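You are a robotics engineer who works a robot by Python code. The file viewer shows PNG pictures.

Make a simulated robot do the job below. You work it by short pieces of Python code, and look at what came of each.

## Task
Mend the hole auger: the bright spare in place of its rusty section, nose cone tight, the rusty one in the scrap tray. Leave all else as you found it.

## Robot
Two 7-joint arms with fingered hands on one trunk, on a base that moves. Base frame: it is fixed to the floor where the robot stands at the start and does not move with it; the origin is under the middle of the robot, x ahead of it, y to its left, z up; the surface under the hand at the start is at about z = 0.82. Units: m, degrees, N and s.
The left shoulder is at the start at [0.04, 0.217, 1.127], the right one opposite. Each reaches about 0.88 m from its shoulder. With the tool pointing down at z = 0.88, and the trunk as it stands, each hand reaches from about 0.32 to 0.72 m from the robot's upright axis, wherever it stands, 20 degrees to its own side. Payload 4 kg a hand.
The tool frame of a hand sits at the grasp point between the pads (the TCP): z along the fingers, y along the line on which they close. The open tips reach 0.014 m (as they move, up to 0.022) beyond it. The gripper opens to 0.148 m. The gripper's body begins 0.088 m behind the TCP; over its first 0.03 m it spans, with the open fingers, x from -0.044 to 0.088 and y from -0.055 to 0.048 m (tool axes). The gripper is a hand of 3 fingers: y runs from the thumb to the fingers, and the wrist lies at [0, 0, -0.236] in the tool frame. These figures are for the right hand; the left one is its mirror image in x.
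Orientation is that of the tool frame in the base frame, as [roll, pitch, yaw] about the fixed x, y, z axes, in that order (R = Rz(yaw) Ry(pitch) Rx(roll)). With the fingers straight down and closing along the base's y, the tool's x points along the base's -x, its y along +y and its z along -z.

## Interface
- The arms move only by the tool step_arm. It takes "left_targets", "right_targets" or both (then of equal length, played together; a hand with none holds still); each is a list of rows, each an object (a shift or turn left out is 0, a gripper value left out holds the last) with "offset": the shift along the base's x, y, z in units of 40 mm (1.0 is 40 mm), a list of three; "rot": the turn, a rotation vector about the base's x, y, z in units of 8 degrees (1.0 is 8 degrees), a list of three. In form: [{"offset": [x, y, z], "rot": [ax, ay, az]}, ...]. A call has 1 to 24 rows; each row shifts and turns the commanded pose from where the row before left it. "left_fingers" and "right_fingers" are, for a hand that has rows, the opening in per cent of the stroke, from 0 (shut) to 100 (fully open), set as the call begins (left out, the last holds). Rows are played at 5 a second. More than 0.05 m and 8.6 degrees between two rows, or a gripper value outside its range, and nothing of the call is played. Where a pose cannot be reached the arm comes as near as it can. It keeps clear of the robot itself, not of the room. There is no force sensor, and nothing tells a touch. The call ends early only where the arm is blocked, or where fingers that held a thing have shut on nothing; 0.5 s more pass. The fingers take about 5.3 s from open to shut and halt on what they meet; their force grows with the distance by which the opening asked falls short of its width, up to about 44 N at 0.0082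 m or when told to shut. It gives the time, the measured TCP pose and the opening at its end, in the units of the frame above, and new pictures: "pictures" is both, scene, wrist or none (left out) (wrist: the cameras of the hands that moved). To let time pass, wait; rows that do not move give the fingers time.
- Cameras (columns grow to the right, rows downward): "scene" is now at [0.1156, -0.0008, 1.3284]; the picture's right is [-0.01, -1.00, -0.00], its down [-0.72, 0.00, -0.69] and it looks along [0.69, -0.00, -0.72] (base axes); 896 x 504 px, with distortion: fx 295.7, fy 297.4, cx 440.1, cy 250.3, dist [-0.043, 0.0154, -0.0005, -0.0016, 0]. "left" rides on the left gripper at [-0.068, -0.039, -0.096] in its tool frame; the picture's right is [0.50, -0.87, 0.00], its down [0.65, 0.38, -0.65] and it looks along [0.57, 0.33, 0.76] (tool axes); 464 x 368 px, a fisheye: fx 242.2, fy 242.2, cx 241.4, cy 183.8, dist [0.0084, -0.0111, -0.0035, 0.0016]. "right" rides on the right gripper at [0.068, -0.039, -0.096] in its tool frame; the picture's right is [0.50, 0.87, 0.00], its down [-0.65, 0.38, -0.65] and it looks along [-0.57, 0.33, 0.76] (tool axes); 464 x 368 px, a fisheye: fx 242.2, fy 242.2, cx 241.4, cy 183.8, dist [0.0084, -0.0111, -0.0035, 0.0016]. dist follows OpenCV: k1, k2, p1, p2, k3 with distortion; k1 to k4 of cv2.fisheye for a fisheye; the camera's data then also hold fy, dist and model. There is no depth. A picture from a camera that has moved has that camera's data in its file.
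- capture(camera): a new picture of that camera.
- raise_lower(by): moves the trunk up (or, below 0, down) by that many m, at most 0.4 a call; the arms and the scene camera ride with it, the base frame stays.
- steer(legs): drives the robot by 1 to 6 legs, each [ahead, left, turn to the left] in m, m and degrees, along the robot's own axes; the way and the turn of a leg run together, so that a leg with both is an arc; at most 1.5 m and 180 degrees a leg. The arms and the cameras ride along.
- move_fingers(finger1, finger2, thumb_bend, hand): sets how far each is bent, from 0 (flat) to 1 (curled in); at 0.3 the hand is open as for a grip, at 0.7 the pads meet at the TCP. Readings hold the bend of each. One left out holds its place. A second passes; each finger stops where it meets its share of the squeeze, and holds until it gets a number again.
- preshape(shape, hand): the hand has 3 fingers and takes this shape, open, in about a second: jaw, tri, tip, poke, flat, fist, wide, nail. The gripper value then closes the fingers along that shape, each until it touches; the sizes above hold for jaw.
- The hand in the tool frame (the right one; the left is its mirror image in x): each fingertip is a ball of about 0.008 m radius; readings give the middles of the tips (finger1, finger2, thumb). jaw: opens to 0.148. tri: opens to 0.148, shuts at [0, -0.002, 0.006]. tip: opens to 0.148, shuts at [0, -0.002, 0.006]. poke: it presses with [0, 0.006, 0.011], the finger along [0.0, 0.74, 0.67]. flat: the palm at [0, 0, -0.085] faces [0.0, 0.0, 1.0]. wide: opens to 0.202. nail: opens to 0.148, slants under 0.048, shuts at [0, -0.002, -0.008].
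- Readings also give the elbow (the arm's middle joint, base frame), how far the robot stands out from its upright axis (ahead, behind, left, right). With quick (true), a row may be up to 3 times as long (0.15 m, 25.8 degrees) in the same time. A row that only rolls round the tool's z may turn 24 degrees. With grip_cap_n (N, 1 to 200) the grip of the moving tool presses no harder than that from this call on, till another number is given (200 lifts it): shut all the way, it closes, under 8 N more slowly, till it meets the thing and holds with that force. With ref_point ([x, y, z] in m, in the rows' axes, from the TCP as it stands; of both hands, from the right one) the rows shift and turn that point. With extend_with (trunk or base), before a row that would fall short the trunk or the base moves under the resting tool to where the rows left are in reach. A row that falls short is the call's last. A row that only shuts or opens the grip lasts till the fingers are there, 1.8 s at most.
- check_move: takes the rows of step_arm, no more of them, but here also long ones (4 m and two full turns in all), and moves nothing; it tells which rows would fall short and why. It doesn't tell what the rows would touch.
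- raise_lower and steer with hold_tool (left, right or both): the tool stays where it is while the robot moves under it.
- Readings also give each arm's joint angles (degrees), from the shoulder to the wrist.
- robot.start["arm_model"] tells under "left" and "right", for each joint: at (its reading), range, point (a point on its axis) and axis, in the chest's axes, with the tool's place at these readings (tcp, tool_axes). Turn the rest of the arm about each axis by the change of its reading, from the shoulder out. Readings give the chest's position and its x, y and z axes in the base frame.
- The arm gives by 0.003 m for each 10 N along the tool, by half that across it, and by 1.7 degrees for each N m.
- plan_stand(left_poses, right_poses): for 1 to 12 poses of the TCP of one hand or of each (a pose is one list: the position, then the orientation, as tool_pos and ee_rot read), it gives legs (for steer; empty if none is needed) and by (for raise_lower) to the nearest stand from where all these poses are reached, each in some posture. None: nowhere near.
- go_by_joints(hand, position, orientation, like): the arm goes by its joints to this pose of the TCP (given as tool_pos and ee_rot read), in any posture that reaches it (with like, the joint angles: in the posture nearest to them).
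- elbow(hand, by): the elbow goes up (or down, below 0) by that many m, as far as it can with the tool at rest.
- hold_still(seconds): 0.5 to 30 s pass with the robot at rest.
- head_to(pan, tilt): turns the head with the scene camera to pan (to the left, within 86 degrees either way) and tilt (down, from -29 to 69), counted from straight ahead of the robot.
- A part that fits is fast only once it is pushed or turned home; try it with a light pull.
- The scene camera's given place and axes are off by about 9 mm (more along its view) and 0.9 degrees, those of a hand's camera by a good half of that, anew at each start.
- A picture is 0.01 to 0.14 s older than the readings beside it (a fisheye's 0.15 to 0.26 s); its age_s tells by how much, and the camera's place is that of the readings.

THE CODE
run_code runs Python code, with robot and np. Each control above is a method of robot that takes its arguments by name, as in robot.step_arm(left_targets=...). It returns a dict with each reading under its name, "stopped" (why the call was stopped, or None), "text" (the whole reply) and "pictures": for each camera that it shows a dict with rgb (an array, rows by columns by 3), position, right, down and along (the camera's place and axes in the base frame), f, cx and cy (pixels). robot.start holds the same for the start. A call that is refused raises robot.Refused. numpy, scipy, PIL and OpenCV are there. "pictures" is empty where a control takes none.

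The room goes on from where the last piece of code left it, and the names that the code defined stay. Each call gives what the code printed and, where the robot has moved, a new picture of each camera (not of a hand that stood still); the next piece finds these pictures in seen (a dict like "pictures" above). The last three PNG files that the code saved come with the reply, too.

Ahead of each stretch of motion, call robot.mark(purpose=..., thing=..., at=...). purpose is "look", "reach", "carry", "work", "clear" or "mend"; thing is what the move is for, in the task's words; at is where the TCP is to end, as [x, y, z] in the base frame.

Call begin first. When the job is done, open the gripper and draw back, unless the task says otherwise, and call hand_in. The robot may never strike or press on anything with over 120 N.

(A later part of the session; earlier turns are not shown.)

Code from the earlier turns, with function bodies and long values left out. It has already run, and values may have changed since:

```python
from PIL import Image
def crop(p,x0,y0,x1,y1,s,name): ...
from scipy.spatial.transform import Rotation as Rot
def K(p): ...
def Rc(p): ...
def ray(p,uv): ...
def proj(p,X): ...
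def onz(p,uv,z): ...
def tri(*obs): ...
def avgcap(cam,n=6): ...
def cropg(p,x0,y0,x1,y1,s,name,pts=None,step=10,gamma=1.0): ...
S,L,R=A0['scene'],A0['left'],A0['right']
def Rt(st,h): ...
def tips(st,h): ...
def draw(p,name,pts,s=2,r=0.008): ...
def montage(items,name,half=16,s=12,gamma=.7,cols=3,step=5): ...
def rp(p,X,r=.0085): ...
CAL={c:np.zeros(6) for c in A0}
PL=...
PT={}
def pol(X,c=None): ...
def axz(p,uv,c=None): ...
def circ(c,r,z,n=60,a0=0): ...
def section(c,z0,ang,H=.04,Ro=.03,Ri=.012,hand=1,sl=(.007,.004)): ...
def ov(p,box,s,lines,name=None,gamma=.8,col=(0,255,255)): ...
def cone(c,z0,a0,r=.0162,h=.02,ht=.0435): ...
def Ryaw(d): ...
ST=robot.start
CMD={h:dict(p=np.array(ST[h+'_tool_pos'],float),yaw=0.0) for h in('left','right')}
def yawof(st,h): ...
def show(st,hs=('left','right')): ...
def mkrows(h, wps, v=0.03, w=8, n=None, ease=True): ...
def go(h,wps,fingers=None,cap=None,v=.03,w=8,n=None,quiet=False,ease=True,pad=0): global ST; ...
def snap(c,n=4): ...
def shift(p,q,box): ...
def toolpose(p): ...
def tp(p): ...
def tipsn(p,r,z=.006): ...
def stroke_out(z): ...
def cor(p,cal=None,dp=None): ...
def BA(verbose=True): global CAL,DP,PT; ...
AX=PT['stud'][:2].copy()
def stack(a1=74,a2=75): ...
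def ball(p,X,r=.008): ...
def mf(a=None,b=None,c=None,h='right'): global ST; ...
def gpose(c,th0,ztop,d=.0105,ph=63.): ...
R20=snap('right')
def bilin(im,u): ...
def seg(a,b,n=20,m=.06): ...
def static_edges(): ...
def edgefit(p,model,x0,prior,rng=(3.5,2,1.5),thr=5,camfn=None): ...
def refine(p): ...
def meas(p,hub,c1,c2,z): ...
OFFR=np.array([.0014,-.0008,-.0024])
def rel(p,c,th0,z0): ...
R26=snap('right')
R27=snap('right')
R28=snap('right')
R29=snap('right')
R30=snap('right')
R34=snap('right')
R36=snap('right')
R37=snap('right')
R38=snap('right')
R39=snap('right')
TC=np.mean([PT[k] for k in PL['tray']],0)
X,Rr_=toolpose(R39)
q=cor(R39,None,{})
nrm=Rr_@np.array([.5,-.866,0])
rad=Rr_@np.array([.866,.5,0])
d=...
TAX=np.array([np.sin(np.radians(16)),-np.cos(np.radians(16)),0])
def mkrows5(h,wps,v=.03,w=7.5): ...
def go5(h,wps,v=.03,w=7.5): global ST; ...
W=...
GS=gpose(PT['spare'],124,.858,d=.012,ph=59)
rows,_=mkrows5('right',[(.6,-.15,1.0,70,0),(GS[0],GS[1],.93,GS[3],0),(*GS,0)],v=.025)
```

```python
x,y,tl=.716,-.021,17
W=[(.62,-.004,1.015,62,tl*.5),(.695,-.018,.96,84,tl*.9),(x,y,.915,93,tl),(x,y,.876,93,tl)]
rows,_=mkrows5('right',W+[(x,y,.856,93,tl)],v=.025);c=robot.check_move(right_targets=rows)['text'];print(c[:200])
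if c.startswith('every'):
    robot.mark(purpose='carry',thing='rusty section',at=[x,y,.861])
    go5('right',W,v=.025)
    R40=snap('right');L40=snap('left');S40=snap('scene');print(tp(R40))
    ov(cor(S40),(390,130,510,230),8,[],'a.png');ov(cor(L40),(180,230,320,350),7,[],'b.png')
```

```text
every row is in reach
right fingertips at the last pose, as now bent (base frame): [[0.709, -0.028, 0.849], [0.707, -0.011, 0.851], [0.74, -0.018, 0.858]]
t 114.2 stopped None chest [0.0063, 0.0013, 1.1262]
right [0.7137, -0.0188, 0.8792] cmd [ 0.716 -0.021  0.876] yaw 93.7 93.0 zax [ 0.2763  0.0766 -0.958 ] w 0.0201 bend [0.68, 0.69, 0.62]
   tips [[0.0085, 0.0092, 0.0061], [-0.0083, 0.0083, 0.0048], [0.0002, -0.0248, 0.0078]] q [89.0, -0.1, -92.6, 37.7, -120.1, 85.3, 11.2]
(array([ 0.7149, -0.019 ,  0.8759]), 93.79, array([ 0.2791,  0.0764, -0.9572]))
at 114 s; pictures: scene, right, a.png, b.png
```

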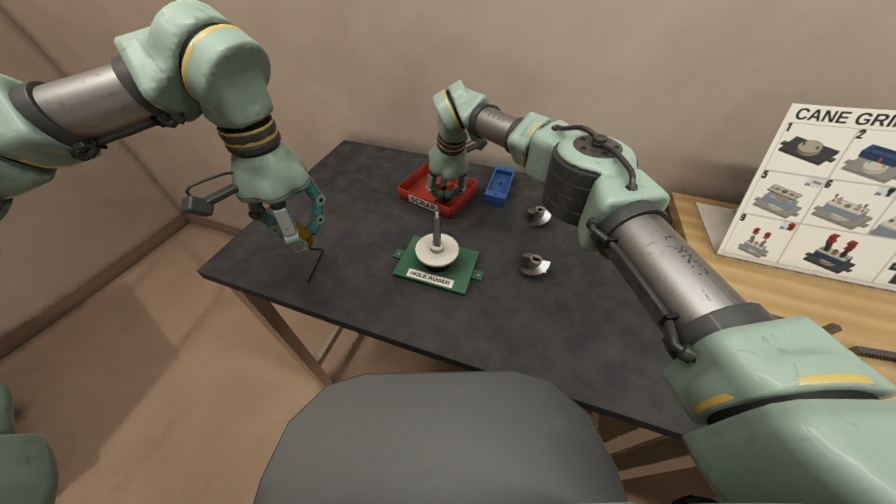

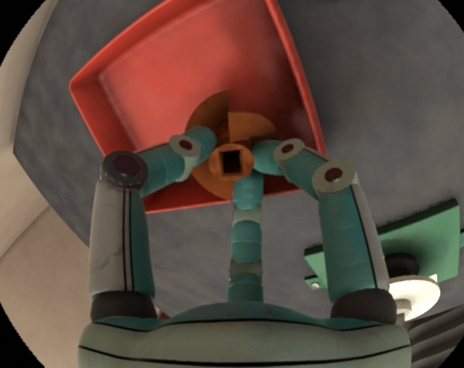

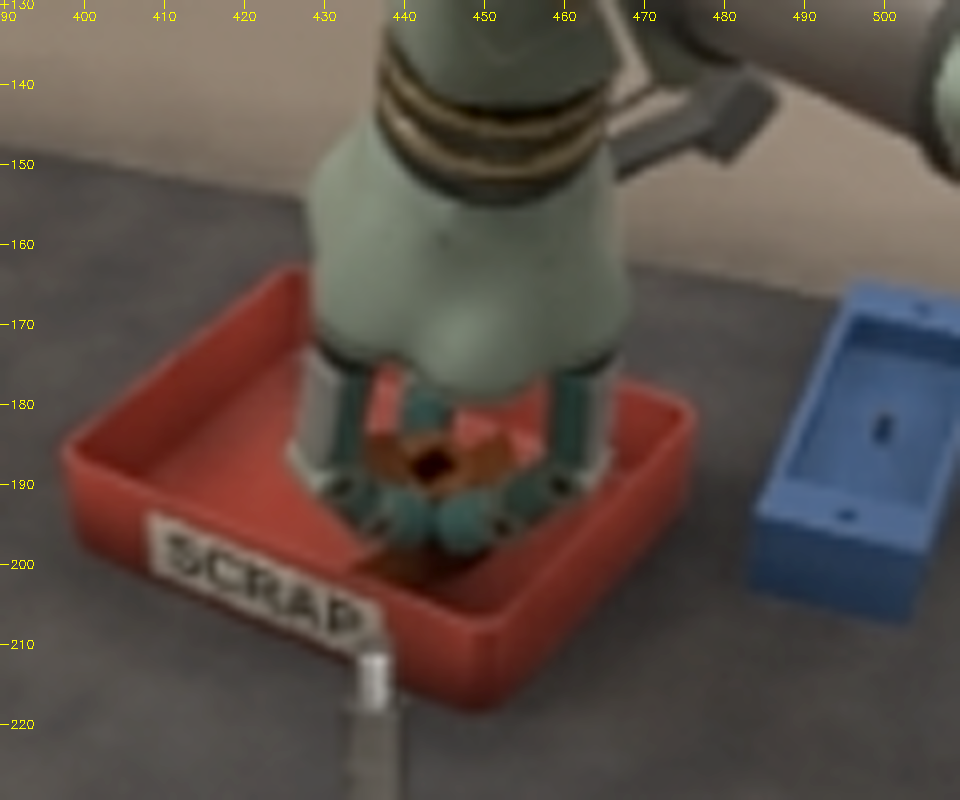

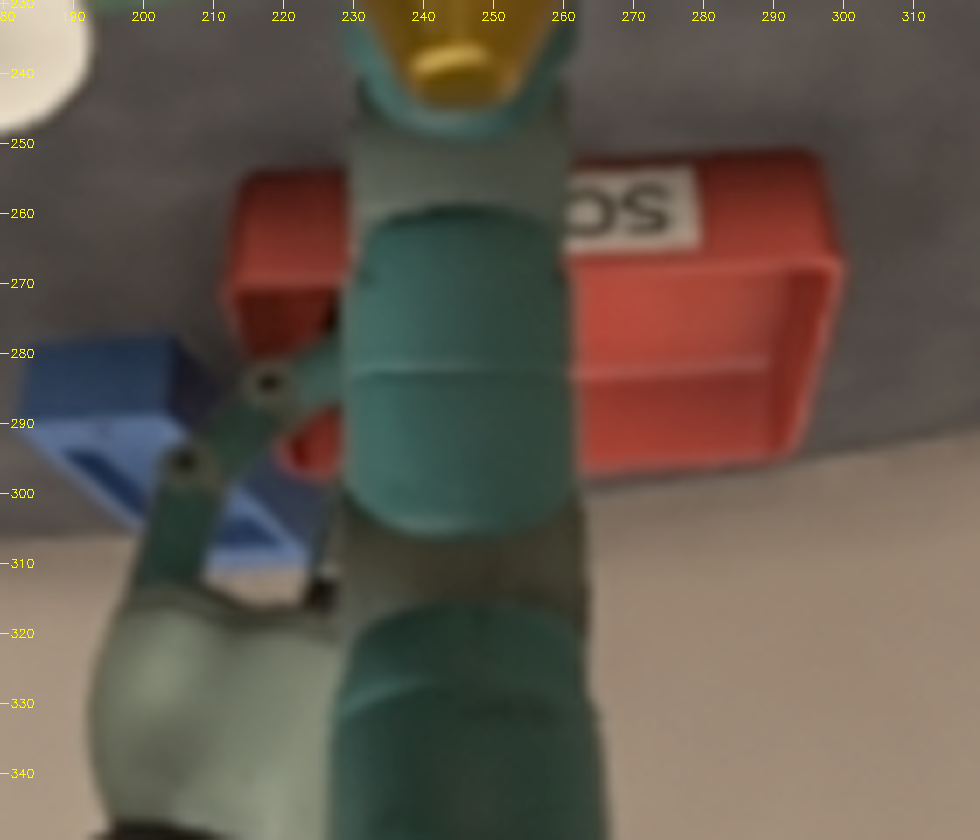

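```python
go5('right',[(.721,-.0205,.859,93,16)],v=.005)
R41=snap('right');L41=snap('left');S41=snap('scene');print(tp(R41),shift(R40,R41,(208,143,252,180)),shift(L40,L41,(262,245,305,300)))
Image.fromarray(np.hstack([ov(cor(p),(160,60,340,230),4,[]) for p in(R40,R41)])).save('a.png');ov(cor(L41),(180,230,320,350),7,[],'b.png')
```

```text
t 115.9 stopped None chest [0.0062, 0.0014, 1.1262]
right [0.7199, -0.0196, 0.862] cmd [ 0.721  -0.0205  0.859 ] yaw 93.7 93.0 zax [ 0.2695  0.0779 -0.9598] w 0.0201 bend [0.68, 0.69, 0.62]
   tips [[0.0085, 0.0092, 0.0061], [-0.0083, 0.0083, 0.0048], [0.0002, -0.0248, 0.0078]] q [87.3, -3.4, -92.2, 29.8, -118.9, 84.1, 6.7]
(array([ 0.7195, -0.0182,  0.8614]), 93.66, array([ 0.2664,  0.0765, -0.9608])) [0.01285791 0.0298012 ] [-0.00242669 -0.0410449 ]
at 116 s; pictures: scene, right, a.png, b.png
```

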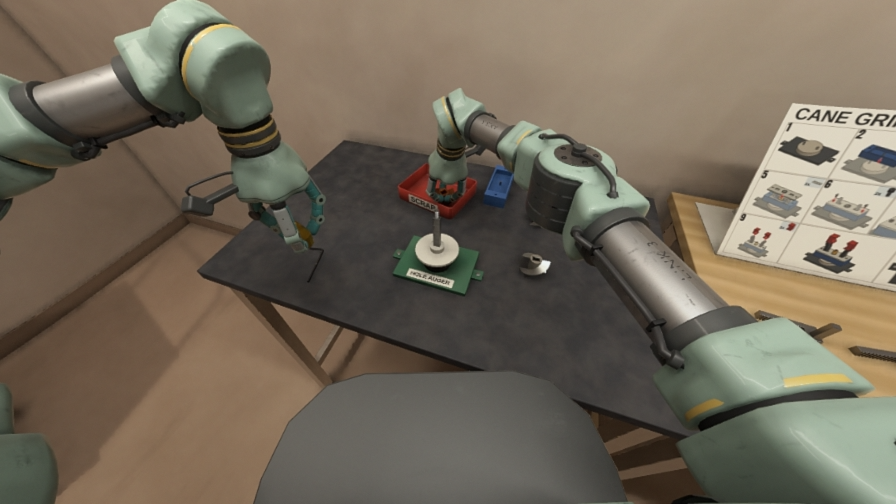

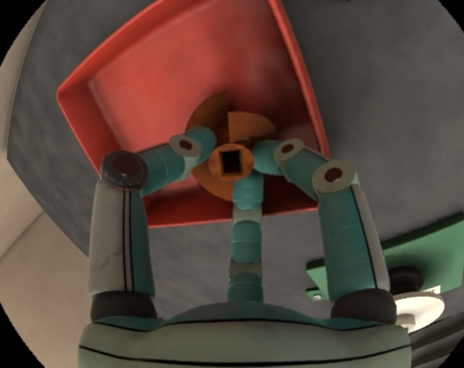

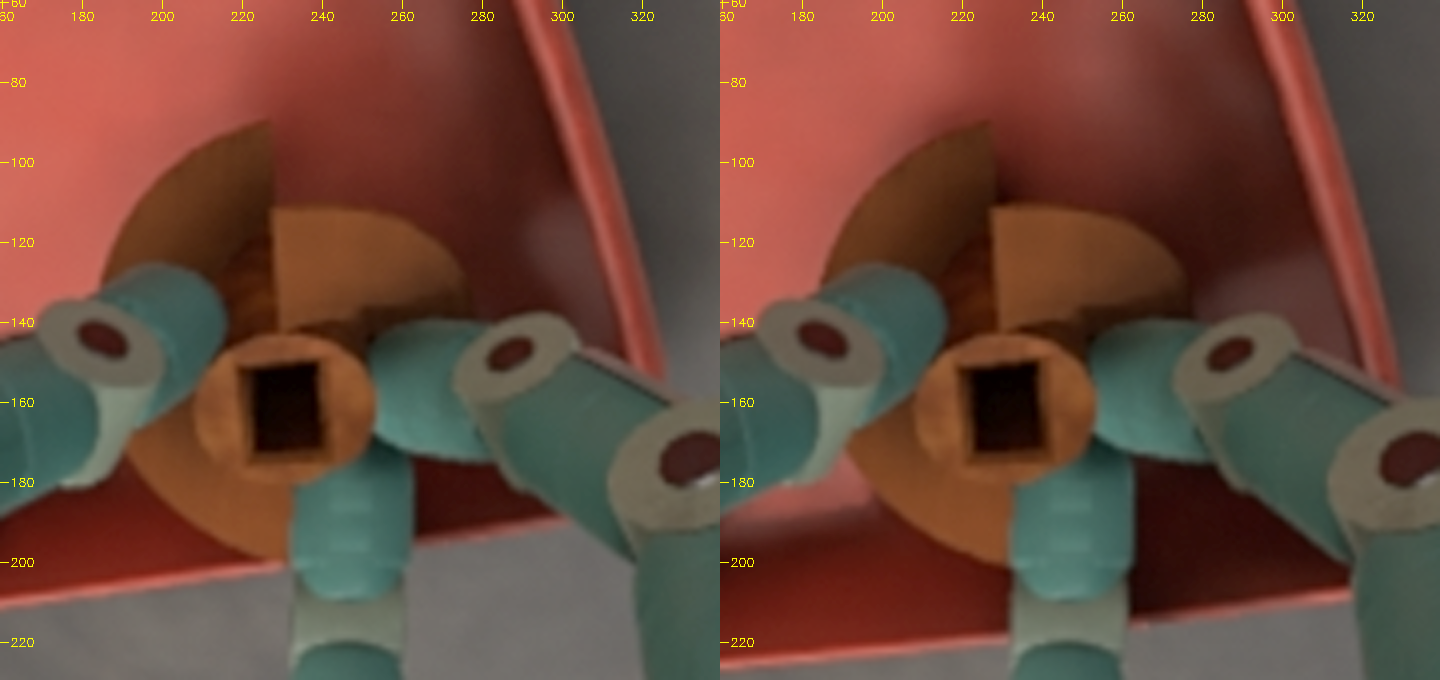

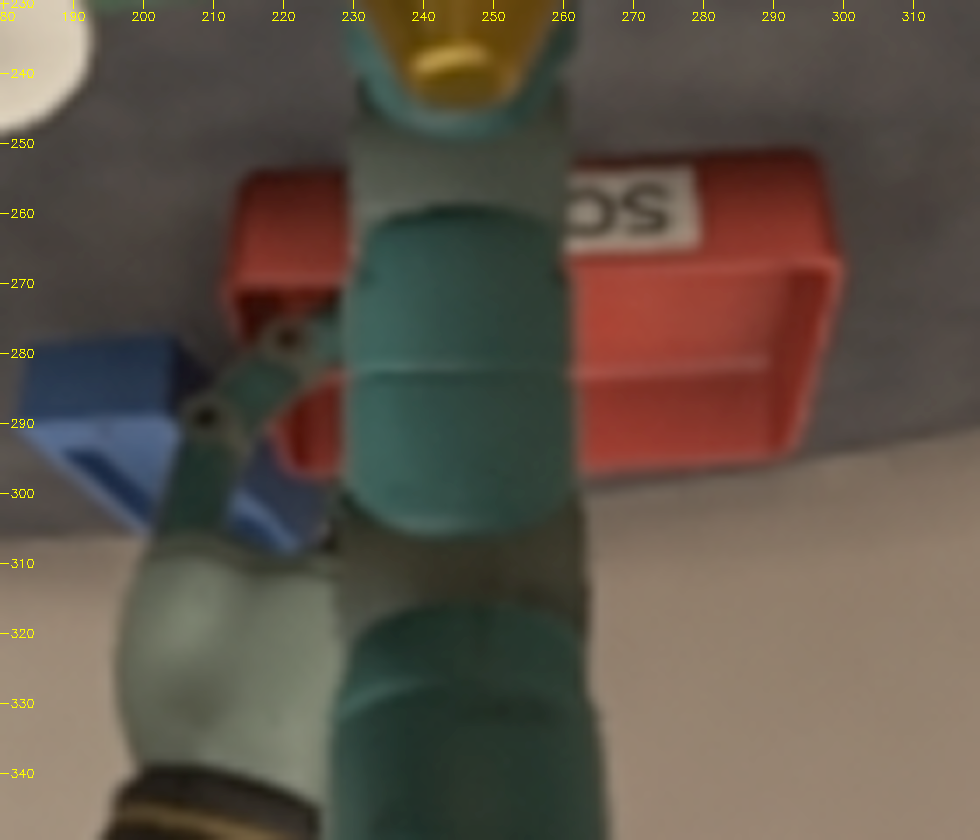

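```python
go5('right',[(.721,-.0205,.858,93,16)])
robot.mark(purpose='clear',thing='rusty section',at=[.705,-.025,.92])
mf(.668,.668,.535)
R42=snap('right')
Image.fromarray(np.hstack([ov(cor(p),(160,60,340,230),4,[]) for p in(R41,R42)])).save('a.png')
SP=PT['spare'][:2]
M2=section(SP,.8205,124,H=.038,Ro=.029,Ri=.0125)
Image.fromarray(np.hstack([ov(cor(R30),(0,130,85,205),9,M2),ov(cor(R34),(15,105,100,180),9,M2)])).save('b.png')
```

```text
t 116.8 stopped None chest [0.0059, 0.0014, 1.1262]
right [0.7197, -0.0192, 0.8617] cmd [ 0.721  -0.0205  0.858 ] yaw 93.7 93.0 zax [ 0.2695  0.0779 -0.9598] w 0.0201 bend [0.68, 0.69, 0.62]
   tips [[0.0087, 0.0083, 0.006], [-0.0083, 0.0083, 0.0048], [0.0002, -0.0248, 0.0078]] q [87.2, -3.4, -92.2, 29.9, -119.0, 84.0, 6.8]
stopped None bend [0.67, 0.67, 0.52] r [0.0136 0.0145 0.0417] z [0.0059 0.0046 0.0067] [0.719, -0.019, 0.8609]
at 119 s; pictures: scene, right, a.png, b.png
```

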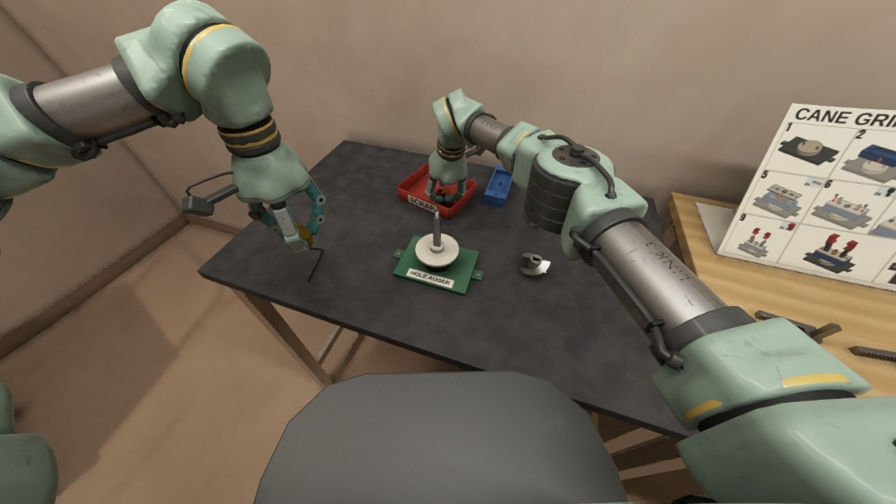

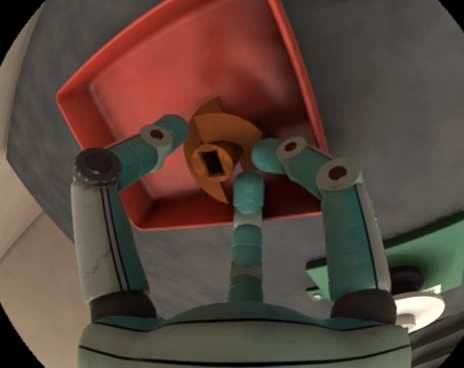

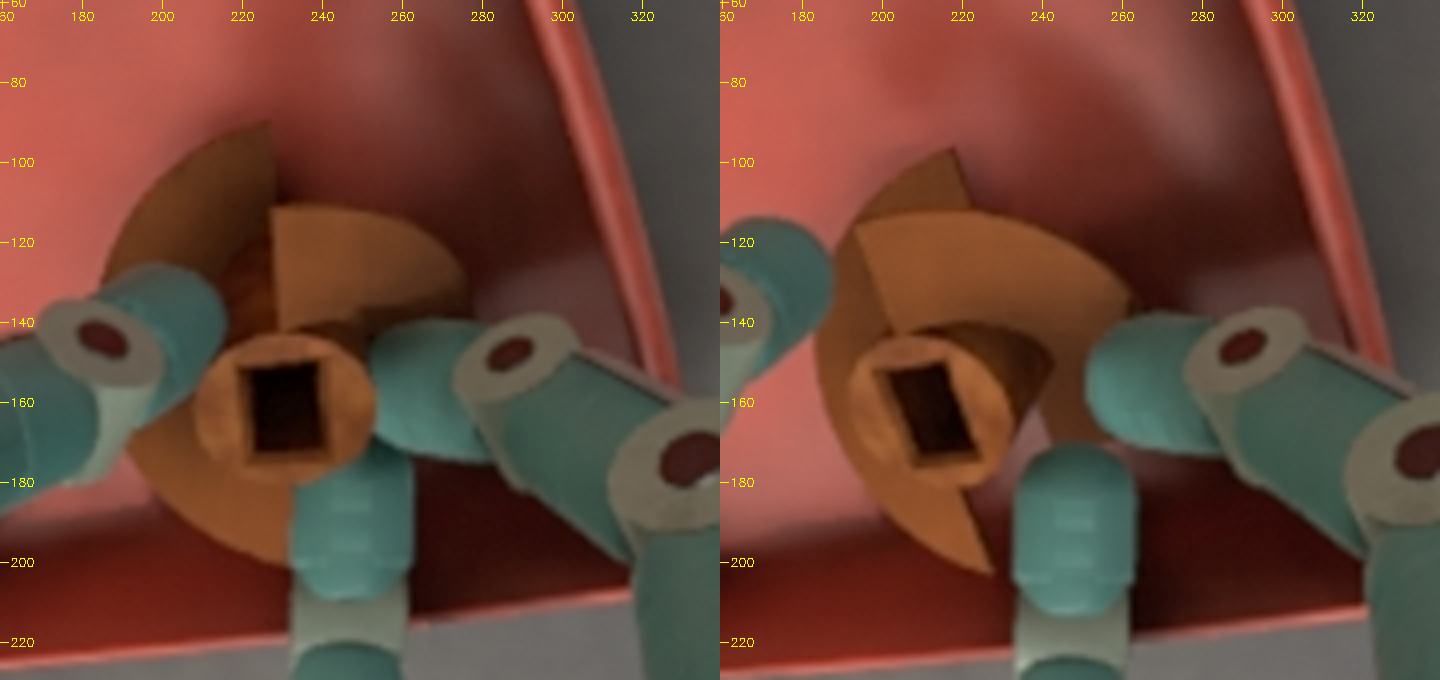

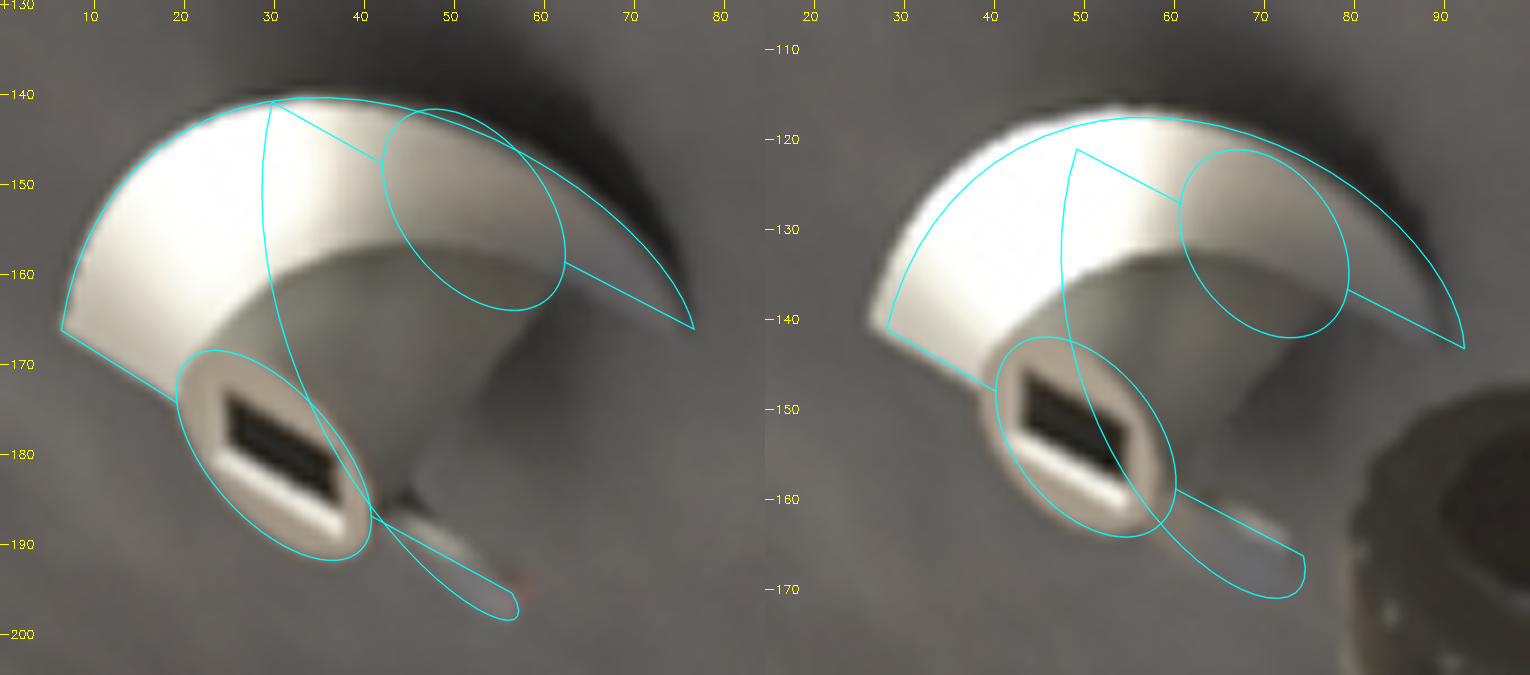

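```python
go5('right',[(.712,-.024,.90,93,16)],v=.015)
GS=gpose(SP+[.0005,-.0003],124,.858,d=.0115,ph=60);print(GS)
robot.mark(purpose='reach',thing='bright spare',at=(GS[:3]-OFFR).tolist())
go5('right',[(.69,-.07,.93,93,12),(.66,-.20,.925,GS[3],2),(GS[0],GS[1],.90,GS[3],0),(GS[0],GS[1],.88,GS[3],0)],v=.028)
R43=snap('right');refine(R43);rel(R43,SP,124,.82)
Image.fromarray(np.hstack([ov(cor(R43),(160,50,310,220),5,m) for m in(section(SP,.82,124,H=.038,Ro=.029,Ri=.0125),[])])).save('a.png')
```

```text
t 120.2 stopped None chest [0.0061, 0.0013, 1.1262]
right [0.7089, -0.0227, 0.9018] cmd [ 0.712 -0.024  0.9  ] yaw 93.6 93.0 zax [ 0.2663  0.0773 -0.9608] w 0.0338 bend [0.66, 0.66, 0.53]
   tips [[0.0126, 0.0073, 0.0063], [-0.0145, 0.0077, 0.0059], [-0.0003, -0.0393, 0.0053]] q [91.5, 0.9, -93.0, 39.7, -119.2, 88.2, 10.6]
[ 0.65261303 -0.25529223  0.8556     94.        ]
t 124.0 stopped None chest [0.0053, 0.0005, 1.1261]
right [0.6502, -0.2538, 0.8819] cmd [ 0.6526 -0.2553  0.88  ] yaw 94.2 94.0 zax [-0.0017 -0.0001 -1.    ] w 0.0338 bend [0.66, 0.66, 0.53]
   tips [[0.0126, 0.0073, 0.0063], [-0.0145, 0.0077, 0.0059], [-0.0003, -0.0393, 0.0053]] q [92.6, 25.7, -98.5, 51.7, -115.8, 103.2, -10.7]
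refined [-0.04  0.1  -0.01] [0.7 1.1 0.3] 109 133 (array([ 0.6501, -0.2539,  0.8824]), 94.15, array([-0.0007, -0.0009, -1.    ]))
  tip r 0.023 phase 92.4 h 0.0561
  tip r 0.0248 phase 23.4 h 0.0565
  tip r 0.0272 phase 61.5 h 0.057
at 124 s; pictures: scene, right, a.png
```

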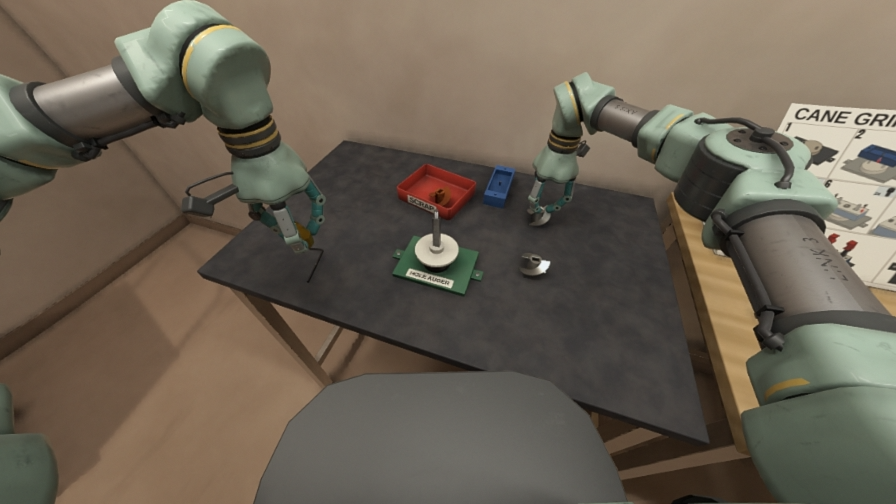

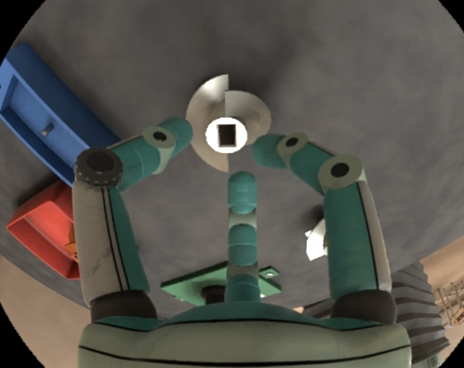

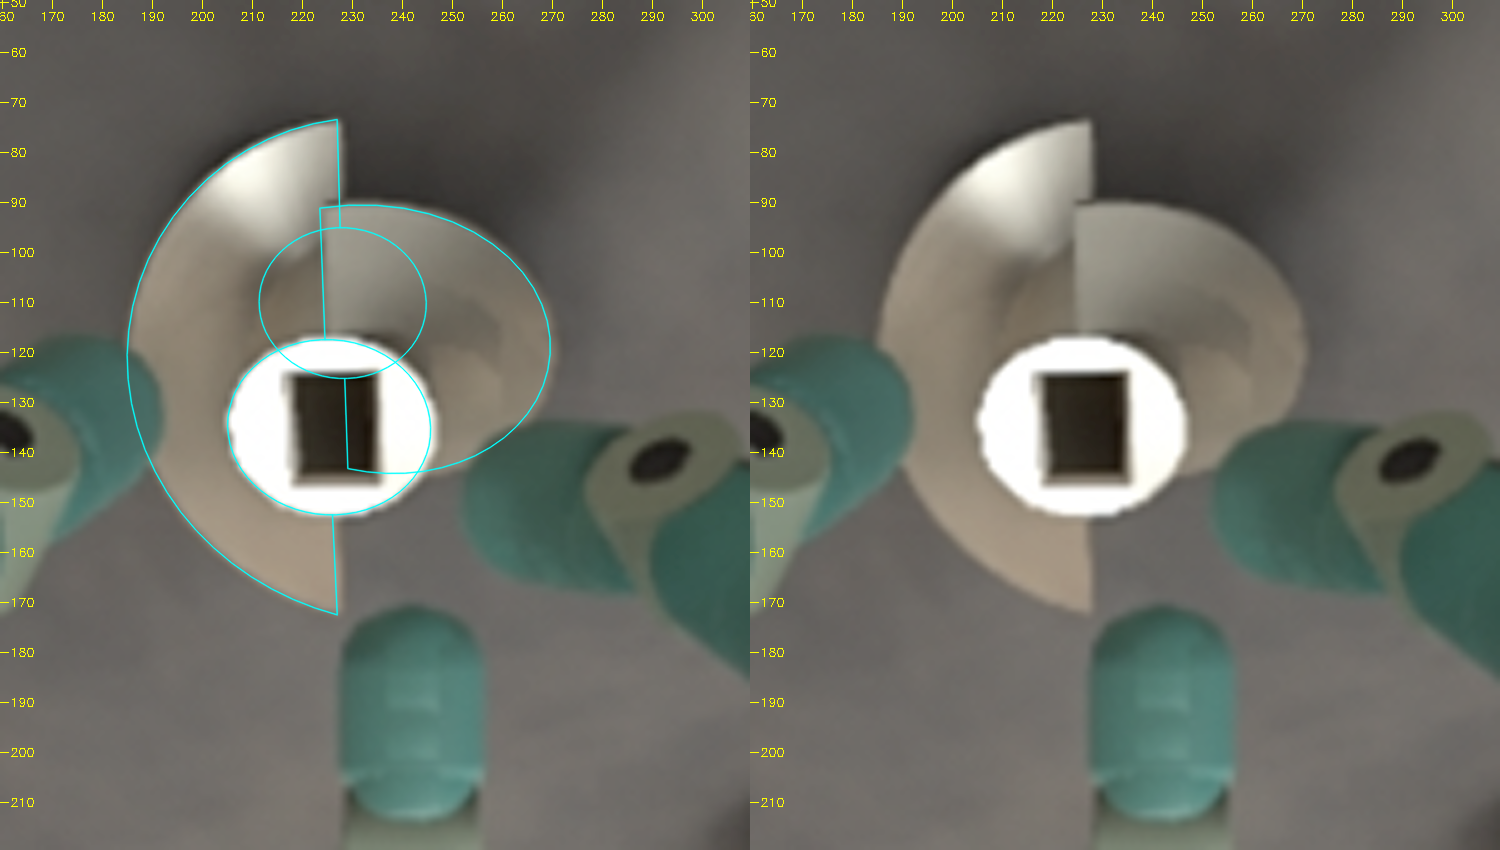

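```python
GS[:2]+=.001*np.array([-.829,-.559]);GS[2]=.8552
go('right',[GS],v=.008)
mf(None,None,.563)
R44=snap('right');refine(R44);rel(R44,SP+.0005*np.array([-.829,-.559]),124,.82)
Image.fromarray(np.hstack([ov(cor(p),(170,60,290,230),4,[]) for p in(R44,R36,R26)])).save('a.png')
```

```text
t 125.7 stopped None chest [0.0051, 0.0006, 1.1261]
right [0.6503, -0.2551, 0.8582] cmd [ 0.6518 -0.2559  0.8552] yaw 94.2 94.0 zax [-0. -0. -1.] w 0.0337 bend [0.66, 0.66, 0.53]
   tips [[0.0126, 0.0073, 0.0063], [-0.0145, 0.0077, 0.0059], [-0.0003, -0.0393, 0.0053]] q [90.2, 25.6, -98.1, 51.5, -116.0, 100.7, -9.6]
stopped None bend [0.66, 0.66, 0.56] r [0.0163 0.0164 0.0341] z [0.0062 0.0059 0.0065] [0.6486, -0.2544, 0.8584]
refined [-0.05  0.09  0.04] [ 0.2  1.5 -0. ] 89 111 (array([ 0.6495, -0.2542,  0.8574]), 94.09, array([-0.0023,  0.    , -1.    ]))
  tip r 0.0246 phase 94.4 h 0.0312
  tip r 0.0249 phase 23.6 h 0.0315
  tip r 0.0218 phase 61.4 h 0.0308
at 127 s; pictures: scene, right, a.png
```

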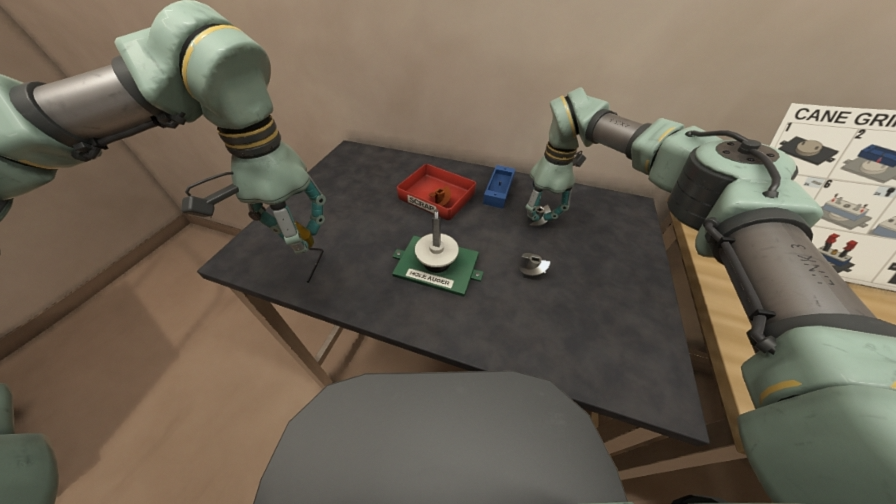

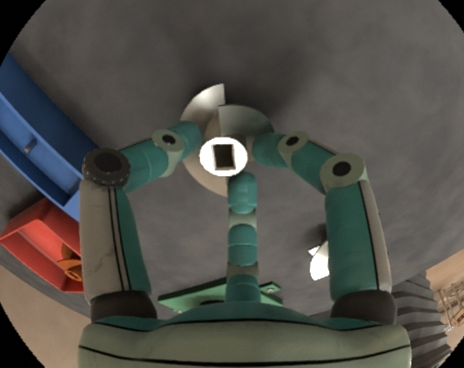

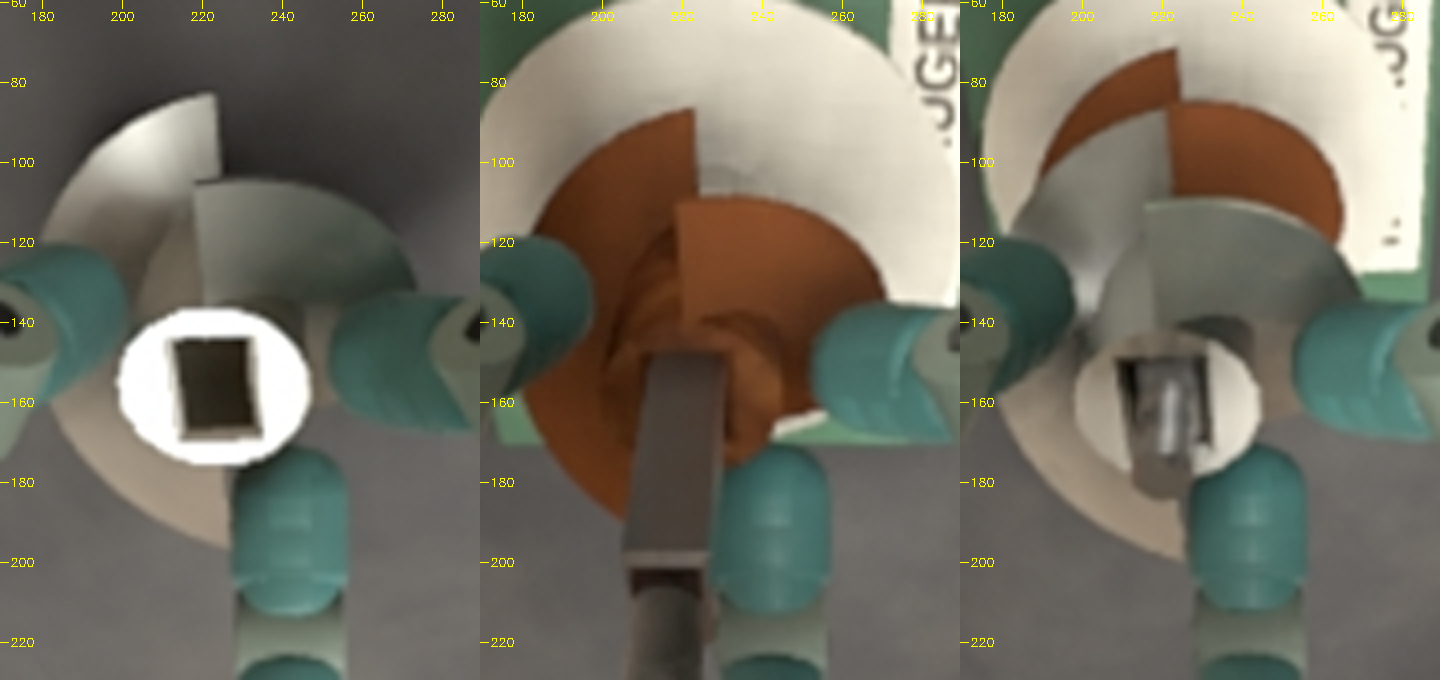

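```python
GS[:2]+=[.0011,-.0017];GS[3]+=.5
go('right',[GS],quiet=True)
R45=snap('right')
mf(.73,.73,.63)
R46=snap('right');refine(R46)
Image.fromarray(np.hstack([ov(cor(p),(170,60,290,230),4,[]) for p in(R45,R46,R39)])).save('a.png')
```

```text
stopped None bend [0.67, 0.7, 0.62] r [0.0127 0.0102 0.0263] z [0.0072 0.0053 0.0076] [0.6515, -0.2567, 0.8577]
refined [-0.08  0.05 -0.01] [ 0.3  1.4 -0.2] 84 102 (array([ 0.6504, -0.2544,  0.8574]), 94.58, array([-0.0019, -0.0004, -1.    ]))
at 130 s; pictures: scene, right, a.png
```

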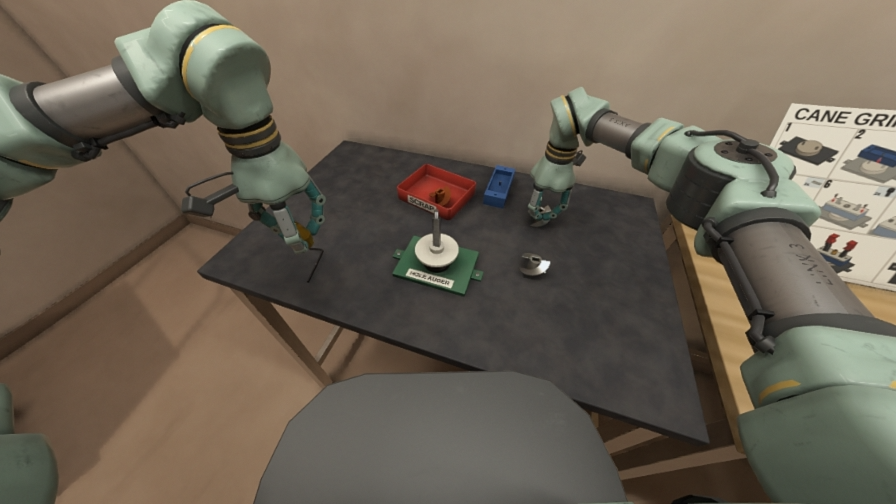

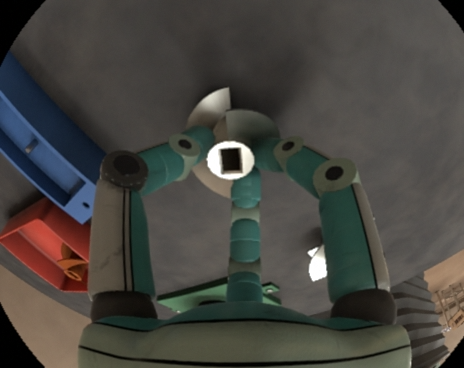

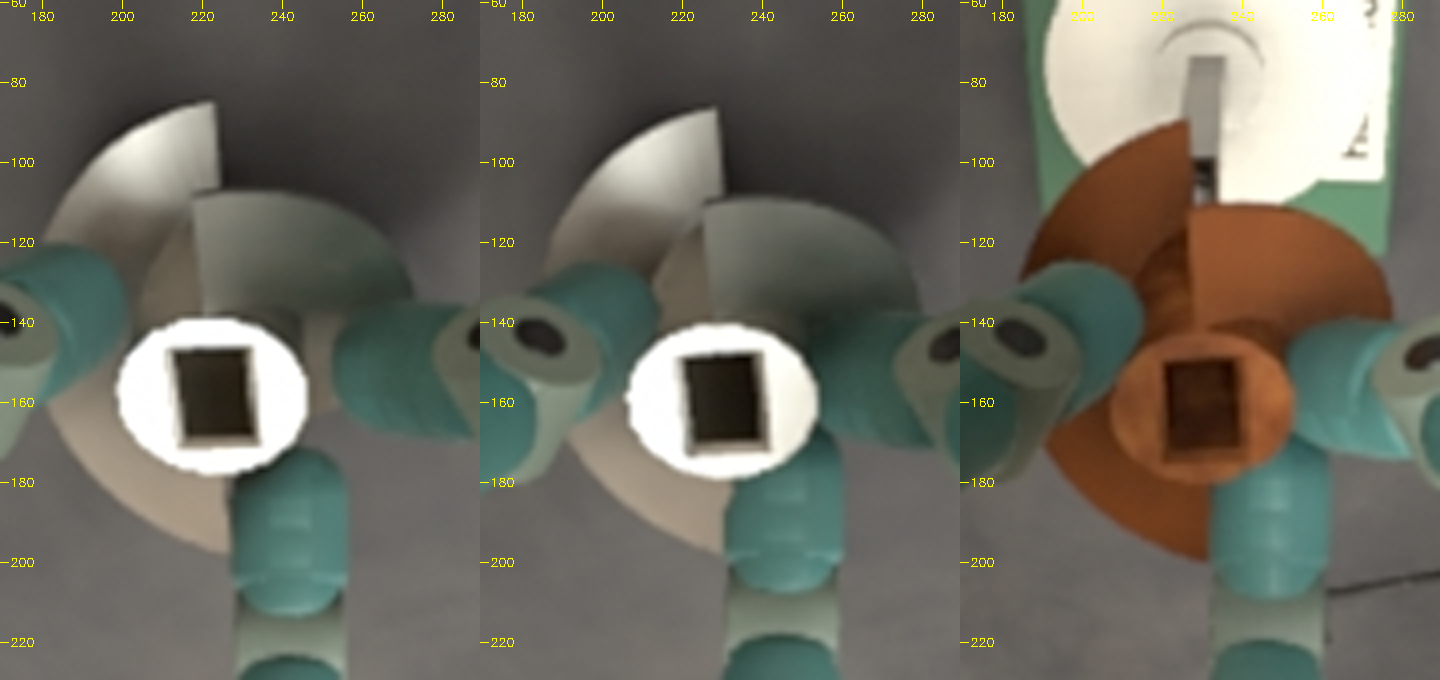

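```python
robot.mark(purpose='carry',thing='bright spare',at=[.516,.008,.924])
go('right',[(GS[0],GS[1],.885,GS[3])],v=.01,quiet=True)
R47=snap('right');d=shift(R46,R47,(208,140,254,180));print(d,ST['right_bend'])
if abs(d).max()<4:
    go('right',[(.63,-.22,.96,85),(.56,-.08,1.03,55),(.5172,.0066,1.03,38.5)],v=.028)
R48=snap('right',6);L48=snap('left',6);S48=snap('scene',6);refine(R48)
def secT(x,Ro=.029,Ri=.0125,H=.038,vis=True):
    # x: bottom centre xyz, tilt rx, ry (rad), angle (deg)
    def hel(k,t0,t1,n): t=np.linspace(t0,t1,n);a=np.radians(k+180*t);return np.c_[Ro*np.cos(a),Ro*np.sin(a),H*t]
    l=[hel(180,.02,.35,20),hel(180,.65,.97,20),hel(0,.66,.98,20),circ([0,0],Ri,H,48)[:-1],
       seg(np.array([-Ro,0,0]),np.array([-.015,0,0]),10),seg(np.array([-Ro,0,H]),np.array([-Ri,0,H]),12)]
    if not vis: l=section([0,0],0,0,H=H,Ro=Ro,Ri=Ri)
    Rm=(Rot.from_rotvec([x[3],x[4],0])*Rot.from_euler('z',x[5],degrees=True)).as_matrix()
    return [a@Rm.T+x[:3] for a in l]
def fitsec(p,ang=70):
    X,Rr_=toolpose(cor(p,{k:np.zeros(6) for k in CAL}));c=X+Rr_@[0,-.0095,.037]
    x=np.r_[c,0,0,ang]
    for rng in ((4,3,2),(2,1.5)): x,a,b=edgefit(p,secT,x,np.r_[.003,.003,.0015,.05,.05,4],rng=rng)
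    print('section bottom',x[:3].round(4),'off axis mm',((x[:2]-AX)*1e3).round(1),'top off',((x[:2]+.038*np.array([x[4],-x[3]])-AX)*1e3).round(1),'tilt',np.degrees(x[3:5]).round(1),'ang',x[5].round(1),a,b);return x
for p in (R27,R28,R29,R37,R38,R39): fitsec(p)
xs=fitsec(R48)
Image.fromarray(np.hstack([ov(cor(R48),(170,60,290,220),6,m) for m in(secT(xs),[])])).save('a.png')
axl=[np.array([[*AX,.88],[*AX,.93],[*AX,.977],[*AX,1.03]])]
refine(S48)
Image.fromarray(np.hstack([ov(cor(L48),(120,265,190,355),10,secT(xs,vis=False)+axl),ov(cor(S48),(400,165,470,255),10,secT(xs,vis=False)+axl)])).save('b.png')
```

```text
[ 0.69939715 -0.25172696] [0.67, 0.69, 0.62]
t 135.6 stopped None chest [0.0053, 0.0004, 1.1261]
right [0.5149, 0.0068, 1.0329] cmd [0.5172 0.0066 1.03  ] yaw 38.5 38.5 zax [-0.  0. -1.] w 0.0205 bend [0.67, 0.69, 0.62]
   tips [[0.0098, 0.0081, 0.0072], [-0.0071, 0.0073, 0.0053], [-0.0001, -0.0263, 0.0076]] q [103.6, 8.8, -84.3, 78.5, -121.8, 124.3, 79.5]
refined [ 0.04  0.03 -0.01] [-0.6 -0.  -0.5] 139 156 (array([0.5146, 0.0075, 1.0304]), 38.48, array([-0.0019,  0.    , -1.    ]))
section bottom [0.5212 0.0012 0.9245] off axis mm [0.4 0.8] top off [-0.1  0.1] tilt [ 1.1 -0.8] ang 71.3 98 123
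section bottom [0.5214 0.0015 0.9465] off axis mm [0.6 1.2] top off [-0.7  0.6] tilt [ 0.9 -2. ] ang 70.2 103 126
section bottom [0.52   0.0036 0.9934] off axis mm [-0.9  3.3] top off [-2.   2.1] tilt [ 1.8 -1.7] ang 70.6 96 119
section bottom [0.5208 0.0011 0.8855] off axis mm [-0.   0.8] top off [-0.3  0.1] tilt [ 1.1 -0.4] ang 72.4 89 106
section bottom [0.521  0.0014 0.9168] off axis mm [0.2 1. ] top off [-0.   0.1] tilt [ 1.5 -0.3] ang 71.8 101 118
section bottom [0.5202 0.0043 0.9928] off axis mm [-0.6  4. ] top off [-2.3  3.5] tilt [ 0.7 -2.6] ang 72.6 112 129
section bottom [0.519  0.0006 0.9931] off axis mm [-1.8  0.3] top off [-2.7 -0.1] tilt [ 0.6 -1.3] ang 71.7 108 123
at 136 s; pictures: scene, right, a.png, b.png
```

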